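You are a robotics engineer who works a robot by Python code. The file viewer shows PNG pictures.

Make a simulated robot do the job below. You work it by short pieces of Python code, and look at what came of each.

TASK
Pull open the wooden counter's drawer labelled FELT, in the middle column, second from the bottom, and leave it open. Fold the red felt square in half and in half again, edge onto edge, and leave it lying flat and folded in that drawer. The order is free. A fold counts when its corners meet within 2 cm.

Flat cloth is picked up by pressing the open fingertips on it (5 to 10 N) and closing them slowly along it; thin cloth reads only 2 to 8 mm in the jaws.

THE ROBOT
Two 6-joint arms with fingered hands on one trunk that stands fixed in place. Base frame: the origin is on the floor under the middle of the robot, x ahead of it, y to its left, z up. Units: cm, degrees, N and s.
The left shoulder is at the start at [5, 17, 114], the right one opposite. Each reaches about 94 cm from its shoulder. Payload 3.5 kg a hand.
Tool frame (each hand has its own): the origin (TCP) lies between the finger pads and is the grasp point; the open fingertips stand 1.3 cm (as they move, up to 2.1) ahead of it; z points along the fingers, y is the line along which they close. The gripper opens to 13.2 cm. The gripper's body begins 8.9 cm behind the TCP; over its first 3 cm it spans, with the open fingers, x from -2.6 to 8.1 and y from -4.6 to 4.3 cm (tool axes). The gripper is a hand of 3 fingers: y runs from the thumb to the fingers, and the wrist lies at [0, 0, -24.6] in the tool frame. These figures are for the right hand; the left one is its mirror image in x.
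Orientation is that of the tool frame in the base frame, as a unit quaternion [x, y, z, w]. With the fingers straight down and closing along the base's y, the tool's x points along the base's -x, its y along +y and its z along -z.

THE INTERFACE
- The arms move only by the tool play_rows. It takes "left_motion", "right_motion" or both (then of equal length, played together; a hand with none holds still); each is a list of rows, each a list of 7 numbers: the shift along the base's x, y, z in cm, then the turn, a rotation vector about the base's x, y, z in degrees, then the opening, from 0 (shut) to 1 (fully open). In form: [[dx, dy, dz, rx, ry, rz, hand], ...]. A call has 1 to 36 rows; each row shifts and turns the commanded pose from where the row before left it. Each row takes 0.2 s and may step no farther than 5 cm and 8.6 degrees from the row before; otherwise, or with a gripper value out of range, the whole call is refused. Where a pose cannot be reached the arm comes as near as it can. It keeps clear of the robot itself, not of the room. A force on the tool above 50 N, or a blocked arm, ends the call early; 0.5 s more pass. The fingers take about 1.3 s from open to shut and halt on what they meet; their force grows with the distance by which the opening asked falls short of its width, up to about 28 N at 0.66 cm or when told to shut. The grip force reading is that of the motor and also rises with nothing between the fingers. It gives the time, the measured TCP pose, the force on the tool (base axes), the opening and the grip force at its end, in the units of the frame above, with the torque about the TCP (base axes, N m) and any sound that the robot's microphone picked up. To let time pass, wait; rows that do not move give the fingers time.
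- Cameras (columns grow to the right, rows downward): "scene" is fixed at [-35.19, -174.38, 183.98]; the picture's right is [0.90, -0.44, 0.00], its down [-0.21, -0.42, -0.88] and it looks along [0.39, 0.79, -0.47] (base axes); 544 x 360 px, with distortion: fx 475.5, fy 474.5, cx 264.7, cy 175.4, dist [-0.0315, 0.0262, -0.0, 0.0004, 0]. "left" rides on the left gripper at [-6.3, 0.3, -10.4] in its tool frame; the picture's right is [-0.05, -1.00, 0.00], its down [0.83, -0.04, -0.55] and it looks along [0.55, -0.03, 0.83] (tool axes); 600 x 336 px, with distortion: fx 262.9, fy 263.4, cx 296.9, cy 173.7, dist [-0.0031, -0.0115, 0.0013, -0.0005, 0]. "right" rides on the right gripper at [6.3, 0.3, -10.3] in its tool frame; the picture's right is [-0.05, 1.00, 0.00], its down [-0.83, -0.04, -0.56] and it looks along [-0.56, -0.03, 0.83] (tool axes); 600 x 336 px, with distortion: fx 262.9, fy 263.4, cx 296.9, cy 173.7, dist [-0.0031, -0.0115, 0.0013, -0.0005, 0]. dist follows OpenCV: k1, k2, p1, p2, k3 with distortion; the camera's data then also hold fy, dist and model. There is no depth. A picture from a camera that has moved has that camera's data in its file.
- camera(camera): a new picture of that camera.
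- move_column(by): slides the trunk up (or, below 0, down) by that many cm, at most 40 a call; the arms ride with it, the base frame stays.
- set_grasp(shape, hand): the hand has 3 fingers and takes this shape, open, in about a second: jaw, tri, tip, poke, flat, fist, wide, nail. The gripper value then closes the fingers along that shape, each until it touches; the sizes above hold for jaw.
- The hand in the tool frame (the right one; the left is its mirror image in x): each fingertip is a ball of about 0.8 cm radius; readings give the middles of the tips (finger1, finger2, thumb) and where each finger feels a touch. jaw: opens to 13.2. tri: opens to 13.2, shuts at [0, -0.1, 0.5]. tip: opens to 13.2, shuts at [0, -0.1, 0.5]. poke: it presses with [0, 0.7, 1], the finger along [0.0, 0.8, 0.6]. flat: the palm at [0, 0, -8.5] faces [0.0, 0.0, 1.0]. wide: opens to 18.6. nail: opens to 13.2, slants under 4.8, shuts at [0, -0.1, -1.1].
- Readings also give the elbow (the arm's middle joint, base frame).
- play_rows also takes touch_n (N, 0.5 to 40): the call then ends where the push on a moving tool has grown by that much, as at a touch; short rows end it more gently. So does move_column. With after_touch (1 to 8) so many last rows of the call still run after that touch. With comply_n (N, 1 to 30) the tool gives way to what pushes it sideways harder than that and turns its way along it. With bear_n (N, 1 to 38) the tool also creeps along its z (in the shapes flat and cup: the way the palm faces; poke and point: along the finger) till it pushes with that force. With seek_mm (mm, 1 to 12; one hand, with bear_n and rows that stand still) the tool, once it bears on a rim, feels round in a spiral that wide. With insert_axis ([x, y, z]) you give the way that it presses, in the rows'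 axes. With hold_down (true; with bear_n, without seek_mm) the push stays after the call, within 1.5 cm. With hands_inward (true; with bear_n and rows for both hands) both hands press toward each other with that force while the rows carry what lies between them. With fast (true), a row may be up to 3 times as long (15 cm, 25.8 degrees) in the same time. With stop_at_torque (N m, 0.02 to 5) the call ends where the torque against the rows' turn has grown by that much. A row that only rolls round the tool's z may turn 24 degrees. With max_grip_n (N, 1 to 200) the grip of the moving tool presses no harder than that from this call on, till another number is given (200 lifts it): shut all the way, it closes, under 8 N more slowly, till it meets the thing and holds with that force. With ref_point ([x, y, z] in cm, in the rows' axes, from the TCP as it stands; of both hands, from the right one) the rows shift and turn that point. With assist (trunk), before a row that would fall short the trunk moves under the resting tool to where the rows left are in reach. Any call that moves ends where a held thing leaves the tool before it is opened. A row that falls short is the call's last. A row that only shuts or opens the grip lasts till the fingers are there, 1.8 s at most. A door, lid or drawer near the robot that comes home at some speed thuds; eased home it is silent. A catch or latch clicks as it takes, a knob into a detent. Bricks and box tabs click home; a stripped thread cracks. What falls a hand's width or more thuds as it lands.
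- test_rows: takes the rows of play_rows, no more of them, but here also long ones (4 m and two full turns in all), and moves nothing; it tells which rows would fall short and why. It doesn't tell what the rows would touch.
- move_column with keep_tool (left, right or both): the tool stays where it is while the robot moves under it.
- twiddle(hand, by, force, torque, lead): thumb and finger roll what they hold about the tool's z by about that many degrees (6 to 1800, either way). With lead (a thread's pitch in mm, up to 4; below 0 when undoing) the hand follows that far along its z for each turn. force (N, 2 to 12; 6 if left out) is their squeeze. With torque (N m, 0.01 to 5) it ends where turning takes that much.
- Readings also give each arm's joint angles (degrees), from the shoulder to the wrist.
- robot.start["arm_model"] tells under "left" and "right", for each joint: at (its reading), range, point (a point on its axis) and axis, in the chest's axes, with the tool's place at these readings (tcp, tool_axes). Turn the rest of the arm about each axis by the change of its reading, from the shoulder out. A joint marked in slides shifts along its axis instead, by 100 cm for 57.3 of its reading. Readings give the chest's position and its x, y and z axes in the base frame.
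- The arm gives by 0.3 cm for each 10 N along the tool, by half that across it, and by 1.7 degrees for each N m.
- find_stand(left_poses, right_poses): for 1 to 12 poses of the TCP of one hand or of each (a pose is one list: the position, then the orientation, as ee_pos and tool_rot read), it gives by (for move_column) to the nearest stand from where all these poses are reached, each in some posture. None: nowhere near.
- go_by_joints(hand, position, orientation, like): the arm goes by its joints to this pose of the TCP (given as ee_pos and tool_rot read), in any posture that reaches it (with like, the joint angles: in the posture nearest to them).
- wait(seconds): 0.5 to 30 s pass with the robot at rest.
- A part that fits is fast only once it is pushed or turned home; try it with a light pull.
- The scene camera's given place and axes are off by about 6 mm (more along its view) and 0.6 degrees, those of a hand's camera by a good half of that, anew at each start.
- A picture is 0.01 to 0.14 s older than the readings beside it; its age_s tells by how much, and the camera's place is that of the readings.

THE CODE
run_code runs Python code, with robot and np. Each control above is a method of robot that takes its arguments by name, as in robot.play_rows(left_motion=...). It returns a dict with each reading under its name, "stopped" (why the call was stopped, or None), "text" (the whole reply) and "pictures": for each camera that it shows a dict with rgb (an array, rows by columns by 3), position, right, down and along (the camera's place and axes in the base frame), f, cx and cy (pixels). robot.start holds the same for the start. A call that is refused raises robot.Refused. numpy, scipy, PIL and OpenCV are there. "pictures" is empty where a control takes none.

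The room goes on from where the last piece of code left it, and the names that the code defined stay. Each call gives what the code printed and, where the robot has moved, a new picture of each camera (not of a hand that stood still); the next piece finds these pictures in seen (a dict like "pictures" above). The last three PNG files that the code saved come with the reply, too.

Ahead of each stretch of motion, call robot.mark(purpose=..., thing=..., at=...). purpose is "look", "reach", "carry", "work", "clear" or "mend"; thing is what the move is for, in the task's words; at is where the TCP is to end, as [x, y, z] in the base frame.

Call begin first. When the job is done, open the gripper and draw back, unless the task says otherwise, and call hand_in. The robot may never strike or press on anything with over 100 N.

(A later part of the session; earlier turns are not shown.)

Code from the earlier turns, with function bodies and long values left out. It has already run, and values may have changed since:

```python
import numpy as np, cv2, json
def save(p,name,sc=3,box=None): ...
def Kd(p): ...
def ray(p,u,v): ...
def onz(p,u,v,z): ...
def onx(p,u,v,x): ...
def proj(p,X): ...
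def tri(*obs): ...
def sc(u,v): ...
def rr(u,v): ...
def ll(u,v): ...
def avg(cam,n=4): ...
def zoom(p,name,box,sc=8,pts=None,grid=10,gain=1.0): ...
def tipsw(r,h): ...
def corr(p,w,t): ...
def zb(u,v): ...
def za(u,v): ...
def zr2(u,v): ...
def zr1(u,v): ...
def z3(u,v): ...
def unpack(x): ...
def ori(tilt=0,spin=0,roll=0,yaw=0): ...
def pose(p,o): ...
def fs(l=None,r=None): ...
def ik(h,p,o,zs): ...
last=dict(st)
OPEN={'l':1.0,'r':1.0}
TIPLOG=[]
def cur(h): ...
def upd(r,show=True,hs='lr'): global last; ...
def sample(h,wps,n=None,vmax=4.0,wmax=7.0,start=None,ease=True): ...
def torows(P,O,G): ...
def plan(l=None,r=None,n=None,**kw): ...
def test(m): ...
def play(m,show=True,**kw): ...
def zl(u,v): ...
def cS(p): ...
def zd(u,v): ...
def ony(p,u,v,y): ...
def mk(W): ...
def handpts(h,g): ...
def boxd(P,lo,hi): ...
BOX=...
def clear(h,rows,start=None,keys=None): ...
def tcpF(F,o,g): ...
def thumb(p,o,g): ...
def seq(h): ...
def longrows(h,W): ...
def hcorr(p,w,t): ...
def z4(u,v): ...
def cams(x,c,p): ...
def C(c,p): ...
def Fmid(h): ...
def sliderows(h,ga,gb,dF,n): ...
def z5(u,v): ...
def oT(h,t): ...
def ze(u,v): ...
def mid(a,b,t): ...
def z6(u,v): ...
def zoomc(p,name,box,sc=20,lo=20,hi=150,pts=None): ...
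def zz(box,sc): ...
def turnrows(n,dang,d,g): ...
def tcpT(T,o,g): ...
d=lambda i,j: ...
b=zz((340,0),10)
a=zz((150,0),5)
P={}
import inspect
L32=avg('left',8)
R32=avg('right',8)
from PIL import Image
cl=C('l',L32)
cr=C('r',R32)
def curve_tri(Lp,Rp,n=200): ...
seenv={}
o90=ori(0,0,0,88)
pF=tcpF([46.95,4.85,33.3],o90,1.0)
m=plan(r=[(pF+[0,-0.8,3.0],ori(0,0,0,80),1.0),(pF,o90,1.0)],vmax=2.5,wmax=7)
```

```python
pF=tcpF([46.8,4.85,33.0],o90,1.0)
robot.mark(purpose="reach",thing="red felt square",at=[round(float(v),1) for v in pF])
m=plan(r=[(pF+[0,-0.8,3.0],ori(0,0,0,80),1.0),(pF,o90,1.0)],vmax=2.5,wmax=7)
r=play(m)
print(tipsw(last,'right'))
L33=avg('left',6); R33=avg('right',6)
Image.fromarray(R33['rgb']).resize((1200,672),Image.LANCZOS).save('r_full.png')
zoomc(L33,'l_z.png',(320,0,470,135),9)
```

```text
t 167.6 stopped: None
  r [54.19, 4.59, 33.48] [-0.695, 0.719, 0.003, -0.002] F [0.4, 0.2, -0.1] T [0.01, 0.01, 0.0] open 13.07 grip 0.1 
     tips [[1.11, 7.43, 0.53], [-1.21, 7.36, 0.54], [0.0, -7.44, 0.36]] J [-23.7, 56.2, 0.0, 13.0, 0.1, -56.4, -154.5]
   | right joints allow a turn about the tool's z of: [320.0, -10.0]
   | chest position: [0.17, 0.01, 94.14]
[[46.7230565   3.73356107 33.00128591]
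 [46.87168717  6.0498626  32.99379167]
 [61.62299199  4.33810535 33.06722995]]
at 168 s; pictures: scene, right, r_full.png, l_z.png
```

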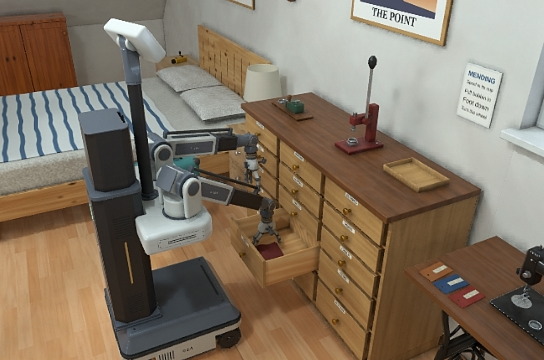

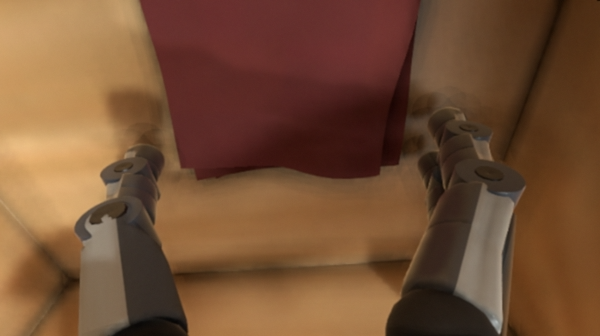

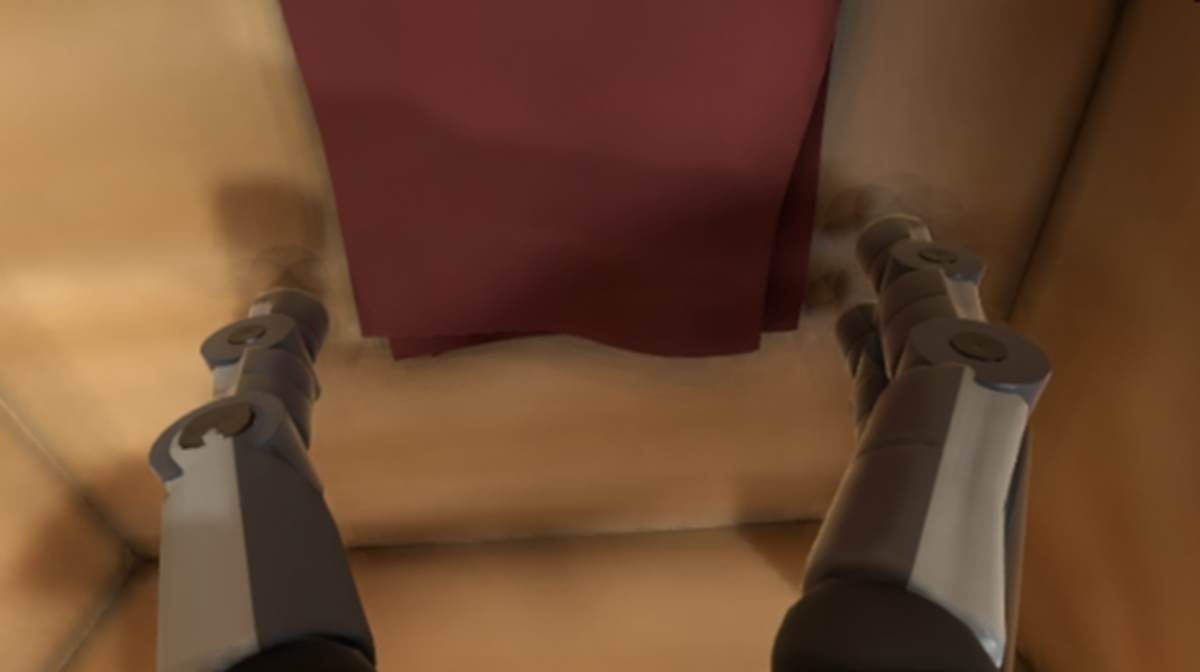

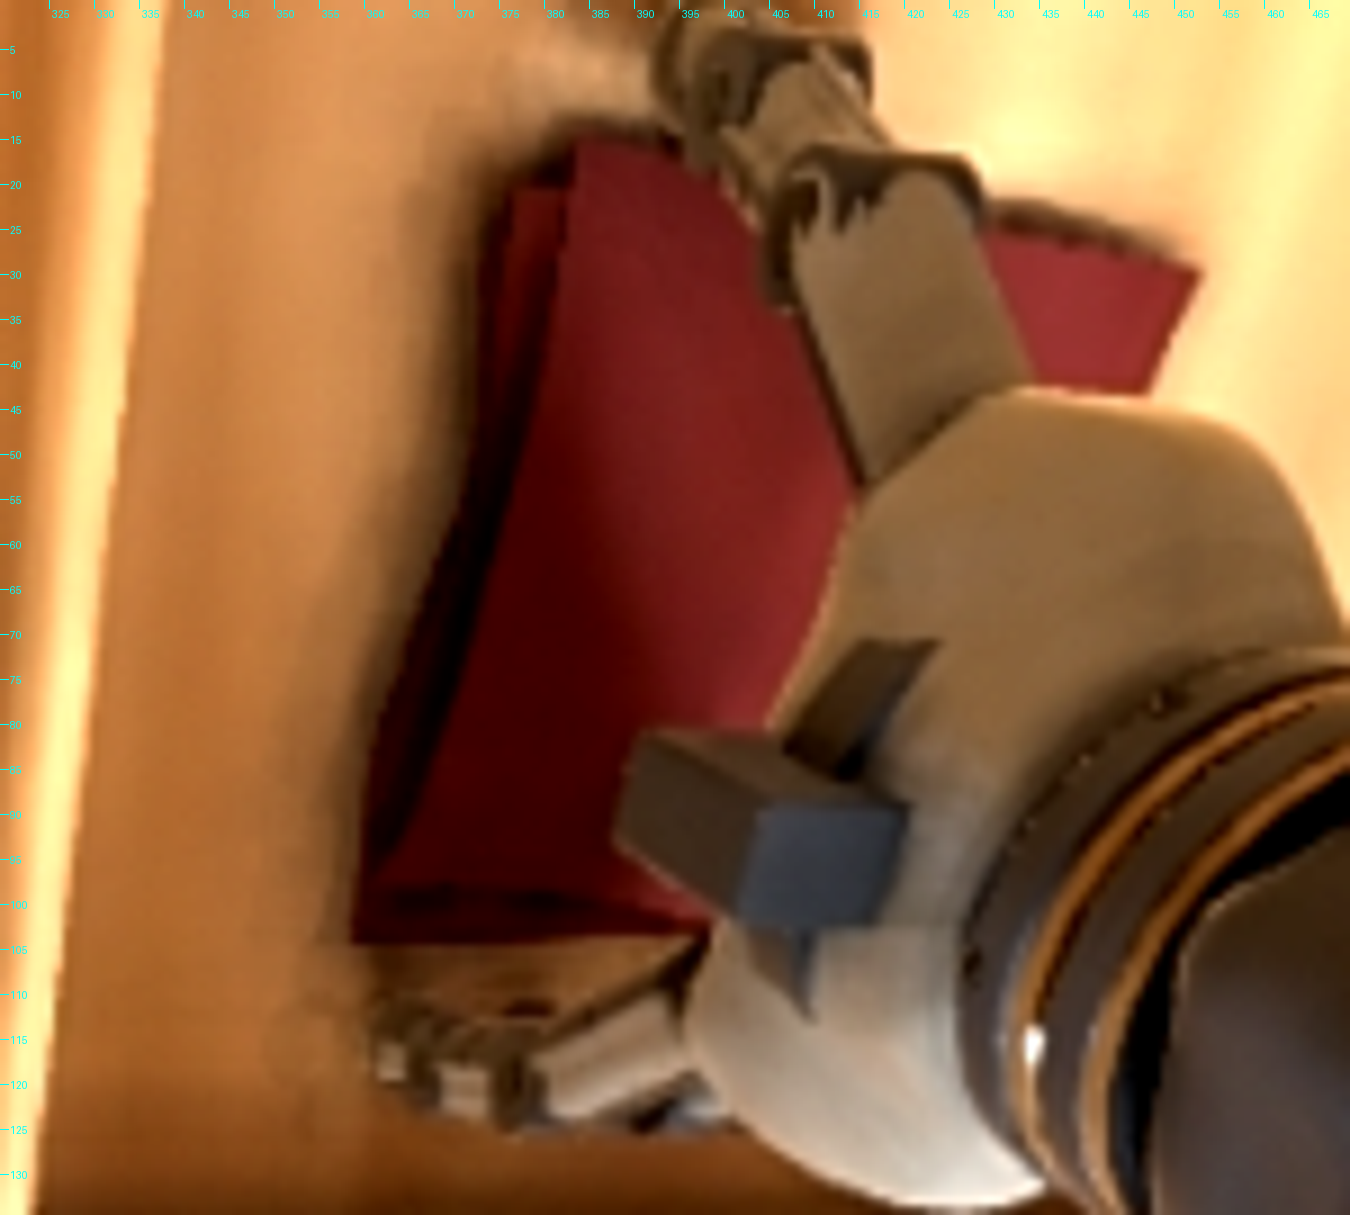

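```python
cr=C('r',R33)
for k,v in P.items(): print(k,np.round(np.array(proj(cr,v[0]))*2+0.5))
robot.mark(purpose="work",thing="red felt square",at=[53.4,4.6,32.3])
rows=[[0,0,-0.4,0,0,0,1.0],[0,0,-0.35,0,0,0,1.0],[0,0,-0.25,0,0,0,1.0],[0,0,-0.15,0,0,0,1.0],[0,0,-0.12,0,0,0,1.0],[0,0,-0.1,0,0,0,1.0],[0,0,0.15,0,0,0,1.0]]
r=play({'right_motion':rows},touch_n=2.0,after_touch=1)
print(tipsw(last,'right'))
F=np.array(last['right_contact_force'])
if np.linalg.norm(F)<1.5 and last['right_opening']>12.7:
    gs=np.linspace(1.0,0.836,6)[1:]
    rows=[[-0.78/5,0.03/5,0,0,0,0,float(g)] for g in gs]
    r=play({'right_motion':rows})
    print(tipsw(last,'right'))
L34=avg('left',4); R34=avg('right',4)
zoomc(R34,'r_z.png',(120,0,480,230),4)
zoomc(L34,'l_z.png',(320,0,470,135),9)
```

```text
outer [[364. 337.]]
inner [[398. 360.]]
third [[436. 357.]]
topc1 [[760. 351.]]
botc1 [[797. 333.]]
c2 [[ 245. -223.]]
t 169.4 stopped: None
  r [54.06, 4.69, 32.32] [-0.695, 0.719, 0.002, -0.001] F [0.4, -0.4, 0.4] T [0.0, -0.02, -0.01] open 13.07 grip 0.0 
     tips [[1.11, 7.43, 0.53], [-1.21, 7.36, 0.54], [0.0, -7.44, 0.36]] J [-23.8, 55.3, 0.0, 13.3, 0.1, -55.4, -154.2]
   | right joints allow a turn about the tool's z of: [320.0, -10.0]
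   | chest position: [0.17, 0.01, 94.14]
[[46.5944384   3.83355252 31.82021233]
 [46.74309446  6.1498534  31.81302728]
 [61.49412907  4.43807117 31.92826427]]
t 170.9 stopped: None
  r [53.48, 4.82, 32.45] [-0.695, 0.719, 0.002, -0.001] F [0.0, 0.1, 4.8] T [0.02, -0.03, 0.03] open 11.12 grip 9.5 
     tips [[1.18, 5.87, 0.71], [-1.2, 5.82, 0.8], [-0.04, -5.8, 0.71]] J [-24.1, 55.2, 0.0, 13.0, 0.1, -55.3, -154.0]
   | right_touch: [[1.17, 6.37, 1.6], [-1.07, 6.24, 1.54], [0.04, -6.31, 1.45]]
   | right joints allow a turn about the tool's z of: [320.0, -10.0]
   | chest position: [0.15, 0.0, 94.15]
[[47.57039079  3.84092444 31.76346517]
 [47.70075747  6.21798824 31.67644676]
 [59.27496973  4.66421882 31.71531776]]
at 171 s; pictures: scene, right, r_z.png, l_z.png
```

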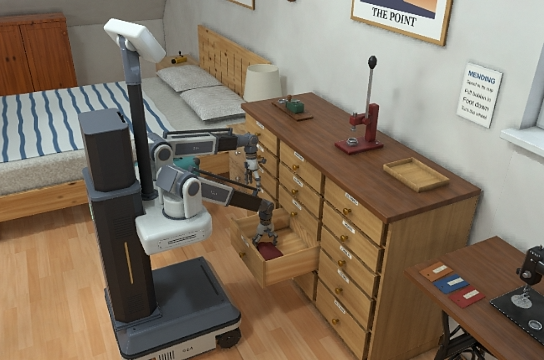

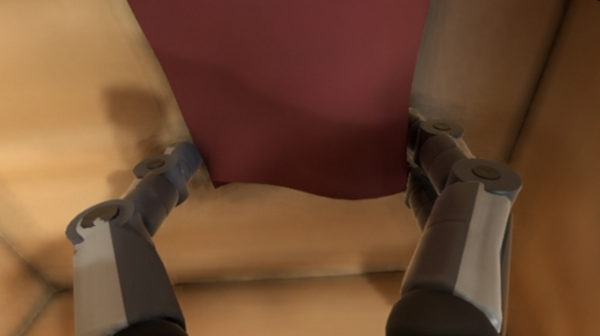

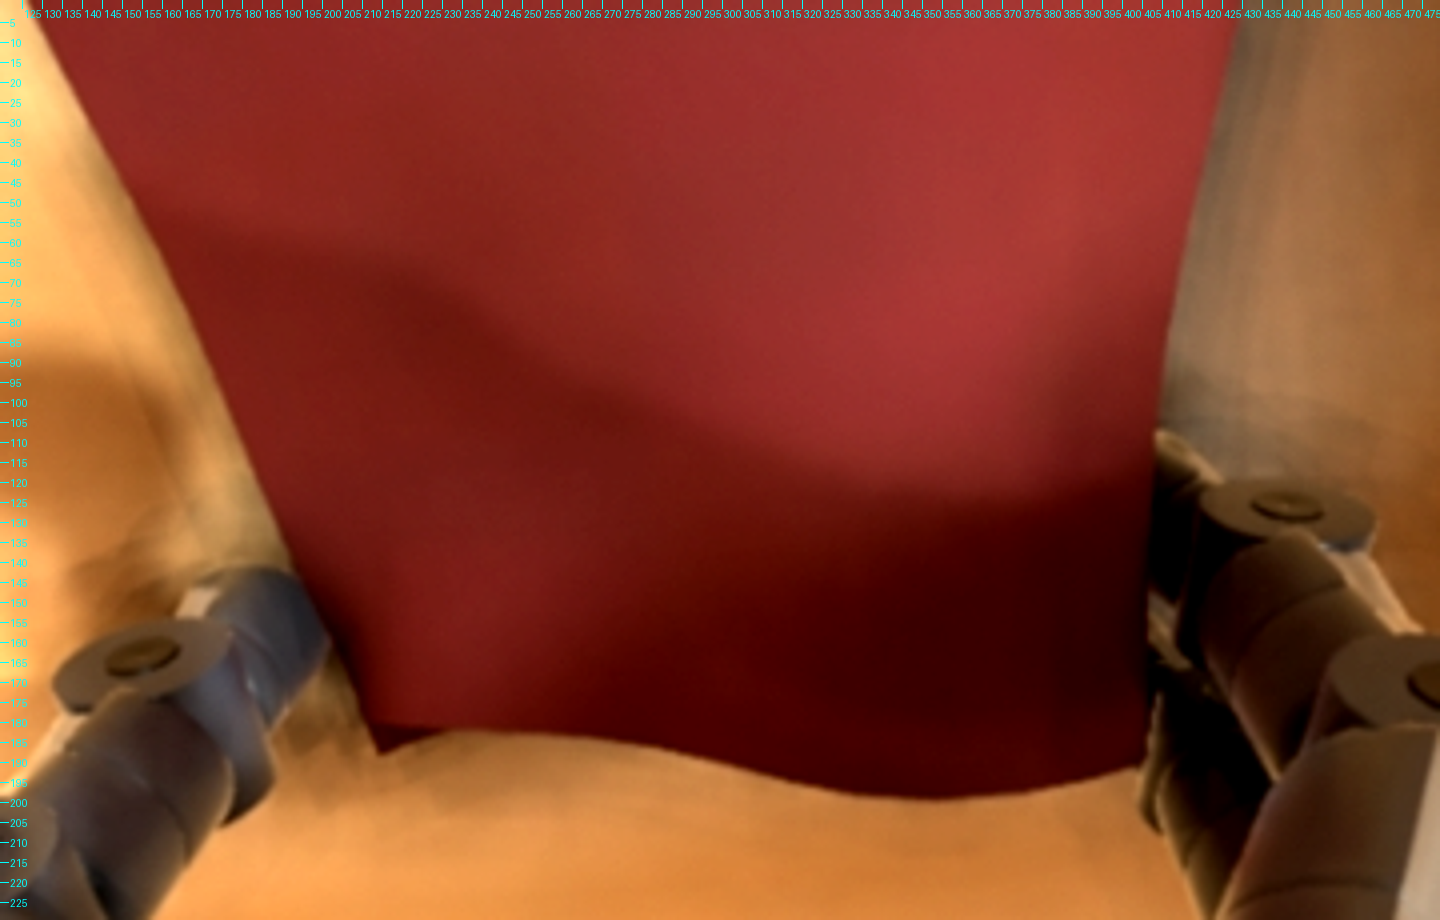

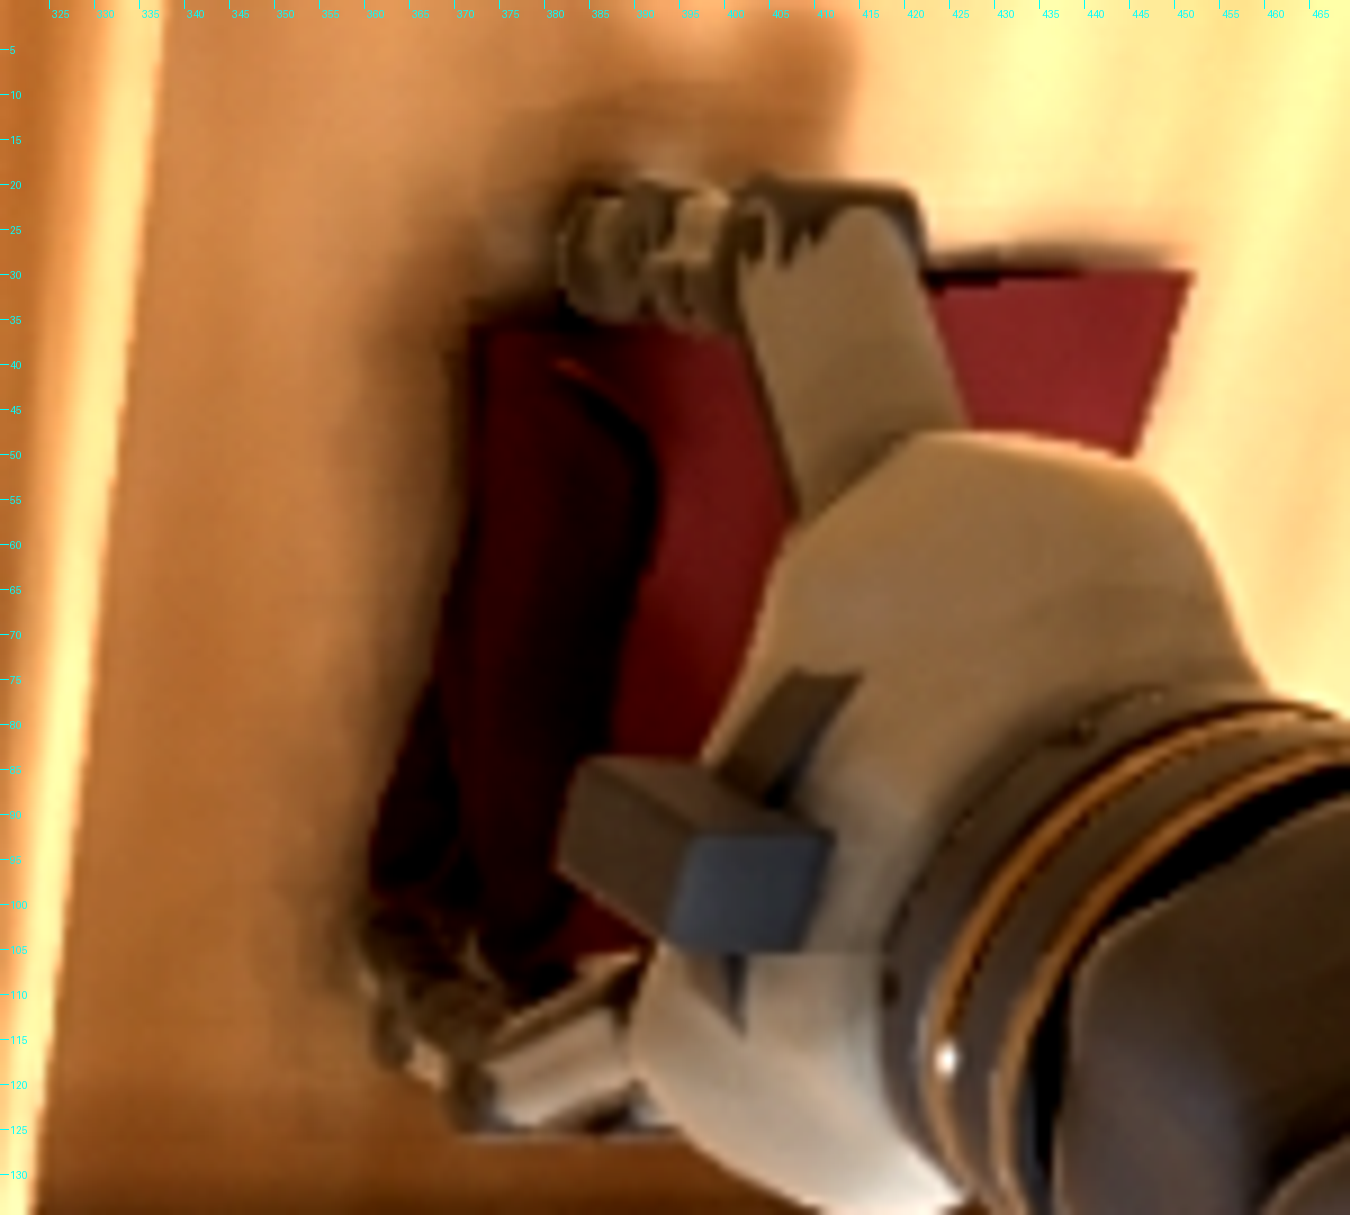

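```python
robot.mark(purpose="clear",thing="red felt square",at=[53.0,4.5,37.5])
rows=[[-0.45,0,0.12,0,0,0,0.87],[-0.3,0,0.08,0,0,0,0.915],[-0.2,0,0.05,0,0,0,0.96],[-0.1,0,0.0,0,0,0,1.0],[0.1,0,0.05,0,0,0,1.0],[0.35,0,0.2,0,0,0,1.0],[0.2,0,0.7,0,0,0,1.0],[0.1,-0.1,1.3,0,0,0,1.0],[0,-0.1,1.6,0,0,0,1.0],[0,0,1.0,0,0,0,1.0]]
r=play({'right_motion':rows})
print(tipsw(last,'right'))
L35=avg('left',6); R35=avg('right',6)
zoomc(R35,'r_z.png',(160,0,440,200),5)
zoomc(L35,'l_z.png',(340,0,470,120),10)
```

```text
t 174.2 stopped: None
  r [53.08, 4.45, 37.31] [-0.695, 0.719, 0.002, -0.001] F [0.3, 0.5, -0.4] T [-0.01, 0.01, 0.02] open 13.2 grip 0.0 
     tips [[1.21, 7.42, 0.54], [-1.18, 7.39, 0.56], [-0.08, -7.5, 0.38]] J [-24.0, 58.7, 0.0, 11.3, 0.2, -58.9, -154.1]
   | right joints allow a turn about the tool's z of: [320.0, -10.0]
   | chest position: [0.17, 0.01, 94.14]
[[45.62099644  3.49328575 36.80003557]
 [45.73200947  5.88091843 36.7831152 ]
 [60.57672475  4.27601873 36.89811587]]
at 174 s; pictures: scene, right, r_z.png, l_z.png
```

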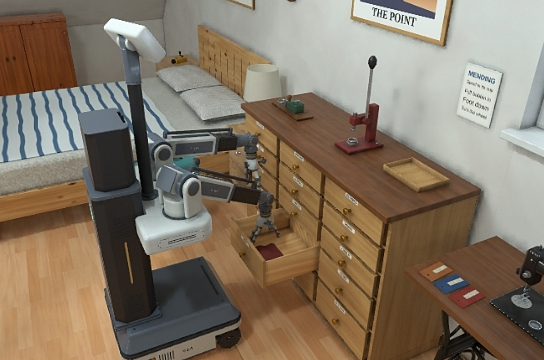

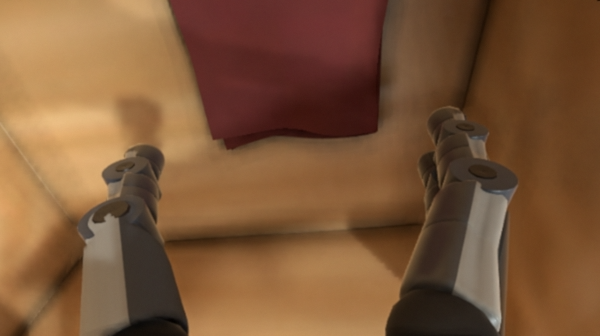

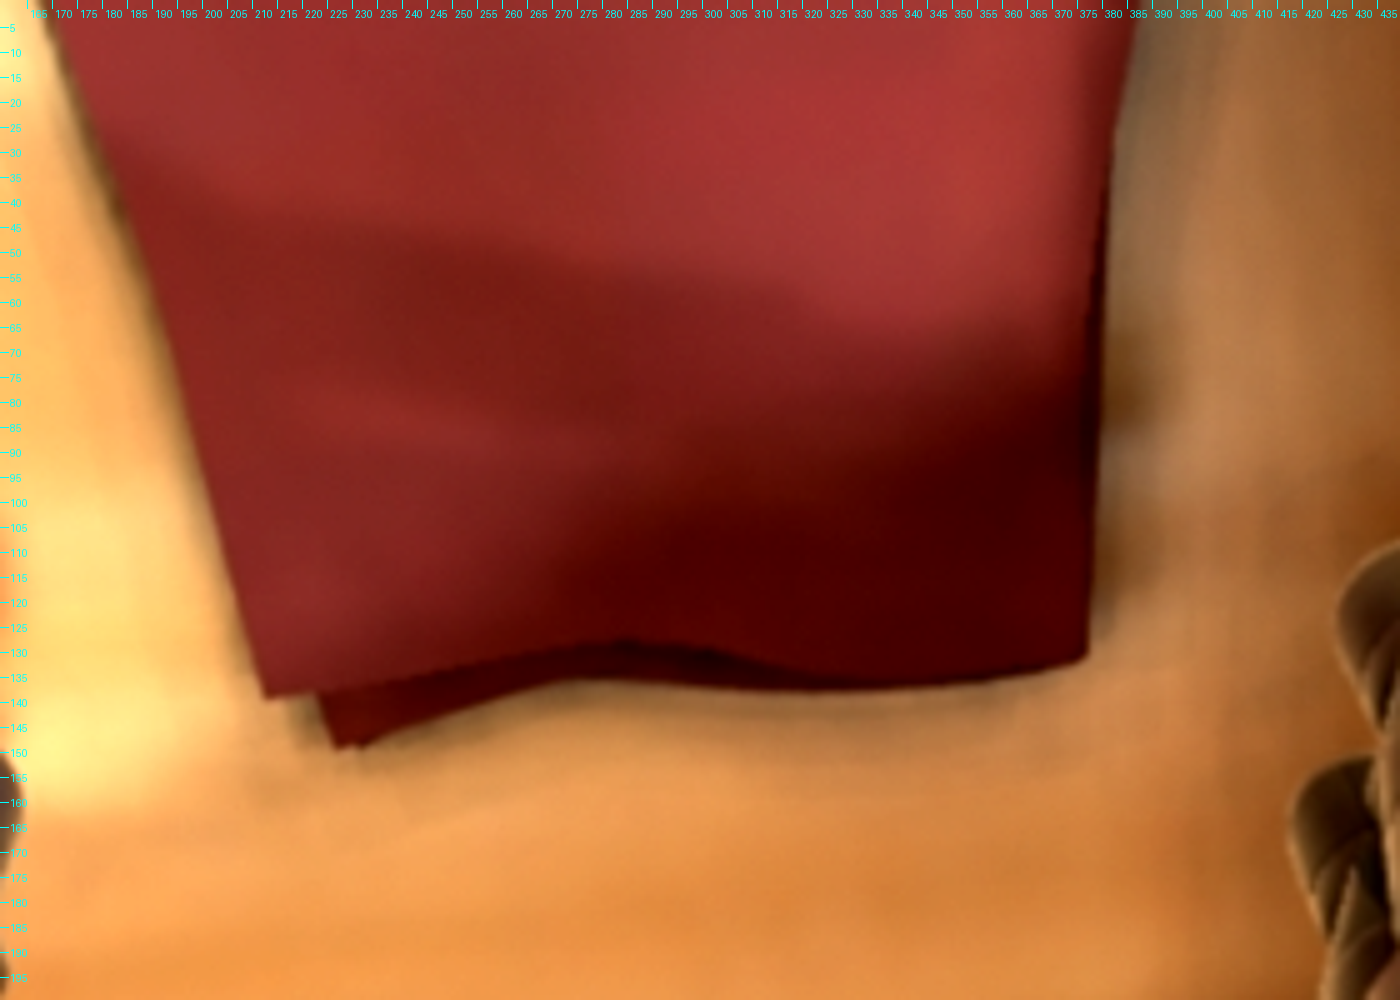

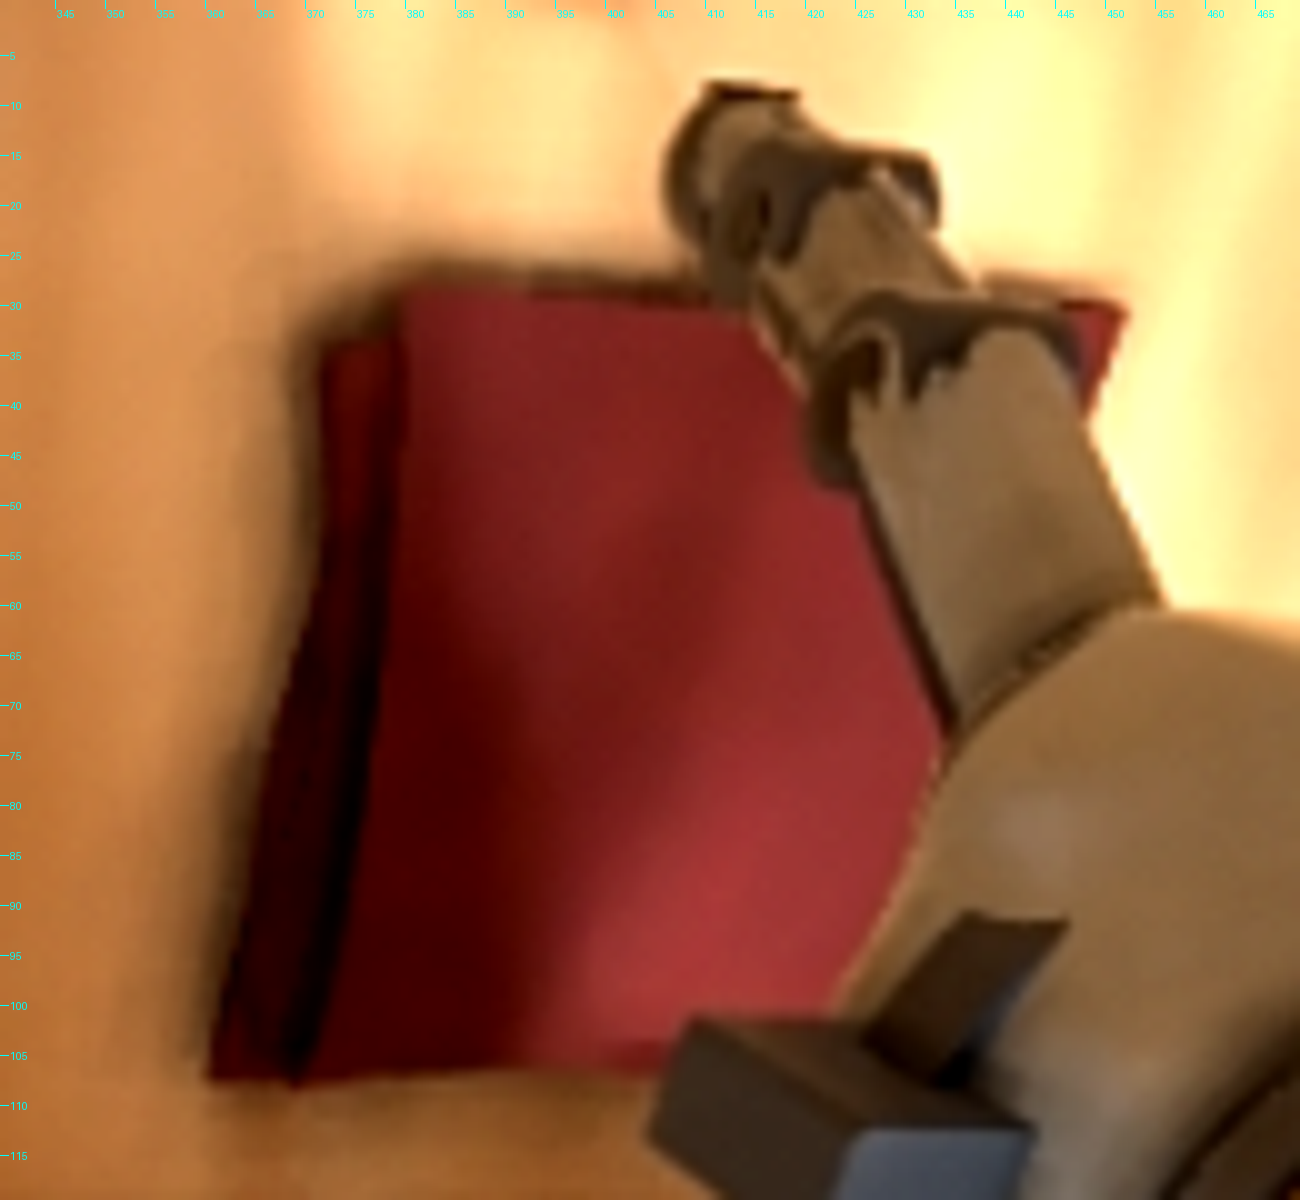

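```python
cl=C('l',L35); cr=C('r',R35)
b=zz((340,0),10); a=zz((160,0),5)
pts={'outer':((403,290),(264,699)),'inner':((332,338),(334,749)),'third':((320,355),(364,748)),'topc1':((297,1090),(1088,657))}
P2={}
for k,(l,r_) in pts.items():
    P2[k]=tri((cl,*b(*l)),(cr,*a(*r_))); print(k,P2[k])
bot=onz(cl,*b(207,1080),31.4); print('botc1',bot.round(2),'->R',(np.array(proj(cr,bot))[0]-[160,0]+.5)*5)
import itertools
for i,j in itertools.combinations(['outer','inner','third'],2): print(i,j,np.linalg.norm(P2[i][0]-P2[j][0]).round(2))
print('crease ends',np.linalg.norm(P2['topc1'][0]-bot).round(2))
print('+y edge of top layer')
curve_tri([(403,290),(405,400),(400,500),(392,600),(383,700),(372,800),(355,900),(330,1000),(305,1070)],[(264,699),(340,688),(450,670),(550,650),(620,638),(700,647),(780,666),(850,678),(950,680),(1030,670),(1088,657)])
```

```text
outer (array([58.85,  5.82, 31.72]), [0.07, 0.07])
inner (array([58.16,  6.73, 31.61]), [0.01, 0.01])
third (array([57.85,  6.82, 31.44]), [0.06, 0.06])
topc1 (array([47.74,  5.61, 32.96]), [0.06, 0.06])
botc1 [47.27  6.44 31.4 ] ->R [1093.09025728  662.08864135]
outer inner 1.15
outer third 1.44
inner third 0.36
crease ends 1.83
+y edge of top layer
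(403, 290) [276. 697.] (array([58.77,  5.82, 31.64]), [0.0, 0.0])
(405, 400) [364. 684.] (array([57.42,  5.61, 31.92]), [0.01, 0.01])
(400, 500) [451. 670.] (array([56.15,  5.44, 32.06]), [0.0, 0.0])
(392, 600) [545. 651.] (array([54.82,  5.27, 32.1 ]), [0.01, 0.01])
(383, 700) [645. 641.] (array([53.46,  5.17, 32.27]), [0.01, 0.01])
(372, 800) [748. 658.] (array([52.13,  5.29, 32.82]), [0.0, 0.0])
(355, 900) [859. 678.] (array([50.76,  5.46, 33.29]), [0.01, 0.01])
(330, 1000) [981. 676.] (array([49.25,  5.55, 33.34]), [0.0, 0.0])
(305, 1070) [1072.  661.] (array([48.03,  5.58, 33.05]), [0.0, 0.0])
at 174 s; pictures: none, as the robot has not moved
```

```python
g=1.0
p1=tcpF([48.6,3.2,35.3],o90,g); p2=tcpF([48.75,3.2,34.3],o90,g); p3=tcpF([48.6,3.8,32.75],o90,g)
m=plan(r=[(p1,o90,g),(p2,o90,g),(p3,o90,g)],vmax=0.9)
rows=m['right_motion']+[[0,0.03,-0.2,0,0,0,g],[0,0,-0.15,0,0,0,g],[0,0,-0.15,0,0,0,g],[0,0,-0.12,0,0,0,g],[0,0,-0.1,0,0,0,g]]
tail=[[0,0,0,0,0,0,g],[0,0,0,0,0,0,g],[0,0,0.4,0,0,0,g],[0,0,0.8,0,0,0,g],[-0.2,0,1.3,0,0,0,g],[-0.5,0,1.6,0,0,0,g],[-0.5,0,1.2,0,0,0,g]]
mm={'right_motion':rows+tail}
print(len(mm['right_motion']),p3); test(mm); print(clear('r',mm['right_motion'])[0])
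```

```text
22 [55.99549212  3.54174372 33.25      ]
right_motion 22 max step 1.68 0.05
every row is in reach
right fingertips at the last pose, as now bent (base frame): [[47.3, 2.8, 37.4], [47.4, 5.1, 37.4], [62.3, 3.4, 37.6]]
{'dfront': (3.3, 0), 'dfloor': (0.2, 14), 'body': (2.7, 6), 'knobs': (3.9, 6)}
at 174 s; pictures: scene
```

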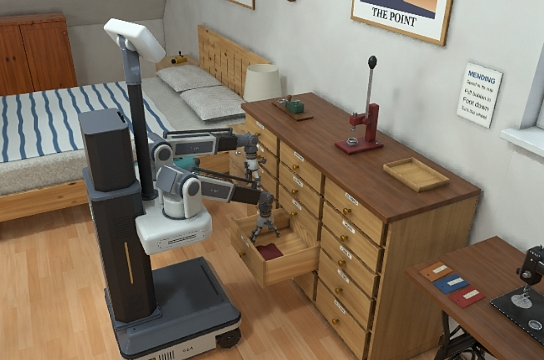

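```python
robot.mark(purpose="work",thing="red felt square",at=[56.0,3.6,32.9])
r=play(mm,touch_n=4.0,after_touch=7)
print(tipsw(last,'right'))
L36=avg('left',6); R36=avg('right',6)
zoomc(R36,'r_z.png',(170,0,450,200),5)
zoomc(L36,'l_z.png',(340,0,470,120),10)
```

```text
t 180.9 stopped: None
  r [54.86, 3.66, 37.75] [-0.695, 0.719, -0.002, -0.001] F [0.1, 0.2, -0.1] T [-0.02, 0.03, 0.01] open 13.19 grip 0.0 
     tips [[1.21, 7.42, 0.54], [-1.18, 7.39, 0.56], [-0.08, -7.5, 0.38]] J [-22.6, 59.6, 0.0, 11.7, -0.3, -59.5, -155.2]
   | right joints allow a turn about the tool's z of: [320.0, -10.0]
   | chest position: [0.17, 0.0, 94.14]
[[47.40393951  2.70018932 37.20408301]
 [47.51506398  5.08768784 37.17404668]
 [62.35889757  3.48383231 37.38081146]]
at 181 s; pictures: scene, right, r_z.png, l_z.png
```

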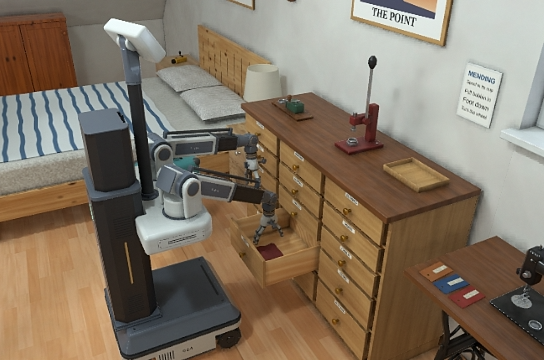

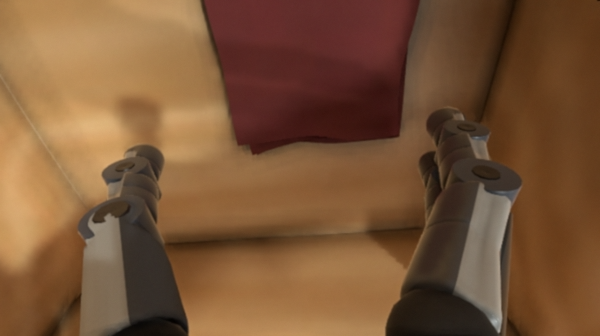

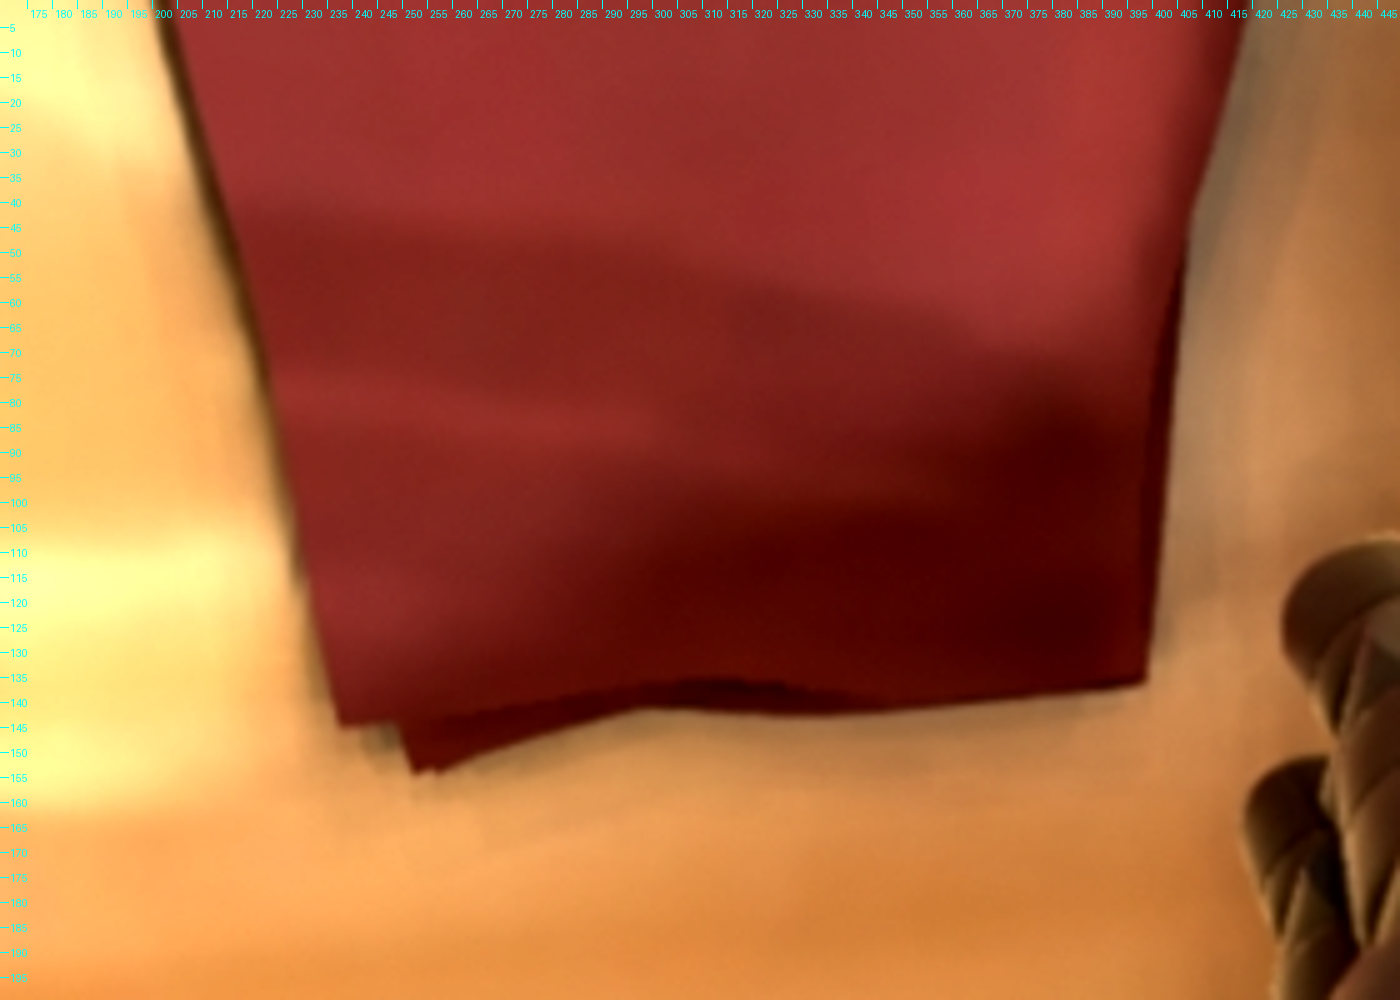

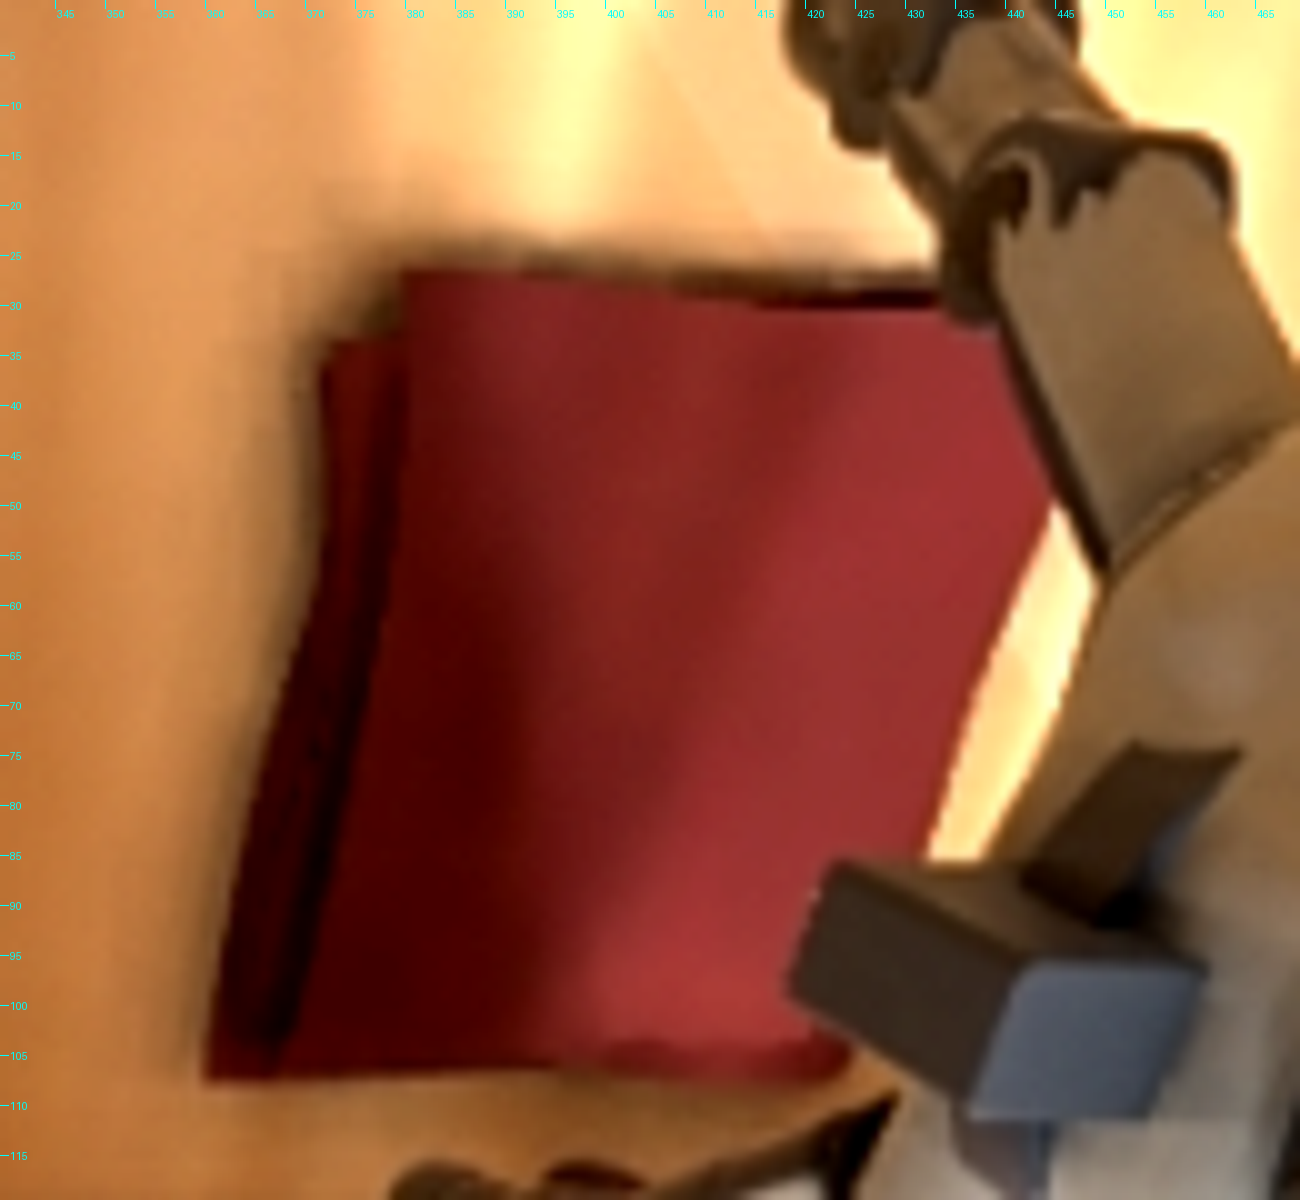

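```python
cl=C('l',L36); cr=C('r',R36)
b=zz((340,0),10); a=zz((170,0),5)
pts={'outer':((403,270),(339,728)),'inner':((333,340),(412,775)),'third':((320,370),(440,774)),'topc1':((275,1075),(1143,685))}
P3={}
for k,(l,r_) in pts.items():
    P3[k]=tri((cl,*b(*l)),(cr,*a(*r_))); print(k,P3[k])
bot=onz(cl,*b(204,1082),31.4); print('botc1',bot.round(2),'->R',(np.array(proj(cr,bot))[0]-[170,0]+.5)*5)
for i,j in itertools.combinations(['outer','inner','third'],2): print(i,j,np.linalg.norm(P3[i][0]-P3[j][0]).round(2))
print('crease ends',np.linalg.norm(P3['topc1'][0]-bot).round(2))
print('+y edge of top layer')
curve_tri([(403,270),(405,400),(397,500),(385,600),(370,700),(352,800),(330,900),(303,1000),(280,1060)],[(339,728),(420,718),(520,703),(620,688),(700,678),(780,683),(860,700),(930,705),(1030,695),(1143,685)])
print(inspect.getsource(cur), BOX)
```

```text
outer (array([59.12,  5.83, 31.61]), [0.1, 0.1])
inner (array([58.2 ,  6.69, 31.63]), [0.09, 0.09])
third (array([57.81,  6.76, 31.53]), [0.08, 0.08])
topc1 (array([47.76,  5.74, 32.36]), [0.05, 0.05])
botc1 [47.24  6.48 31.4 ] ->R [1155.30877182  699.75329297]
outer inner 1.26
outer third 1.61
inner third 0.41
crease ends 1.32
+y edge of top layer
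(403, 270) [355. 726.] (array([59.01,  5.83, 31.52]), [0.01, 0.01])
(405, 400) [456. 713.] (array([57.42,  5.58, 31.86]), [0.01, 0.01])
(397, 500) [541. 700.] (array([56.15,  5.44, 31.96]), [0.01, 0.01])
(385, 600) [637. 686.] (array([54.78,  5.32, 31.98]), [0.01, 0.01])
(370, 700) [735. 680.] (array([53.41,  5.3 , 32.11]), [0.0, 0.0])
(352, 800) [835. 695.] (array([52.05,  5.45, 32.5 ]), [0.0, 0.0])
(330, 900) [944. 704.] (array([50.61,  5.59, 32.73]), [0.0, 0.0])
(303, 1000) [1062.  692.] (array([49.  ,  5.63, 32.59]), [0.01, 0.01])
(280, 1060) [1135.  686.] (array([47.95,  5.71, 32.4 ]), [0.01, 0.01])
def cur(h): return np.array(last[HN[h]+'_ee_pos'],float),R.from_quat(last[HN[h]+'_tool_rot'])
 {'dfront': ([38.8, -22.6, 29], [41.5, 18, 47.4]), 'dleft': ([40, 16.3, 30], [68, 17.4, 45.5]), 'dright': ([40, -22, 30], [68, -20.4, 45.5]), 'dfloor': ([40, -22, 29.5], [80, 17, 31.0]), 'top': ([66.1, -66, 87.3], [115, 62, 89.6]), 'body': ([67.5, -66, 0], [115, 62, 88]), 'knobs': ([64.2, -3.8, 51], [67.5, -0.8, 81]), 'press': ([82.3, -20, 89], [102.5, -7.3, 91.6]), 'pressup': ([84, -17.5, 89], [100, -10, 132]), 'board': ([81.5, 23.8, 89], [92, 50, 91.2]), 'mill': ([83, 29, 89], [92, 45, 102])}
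at 181 s; pictures: none, as the robot has not moved
```

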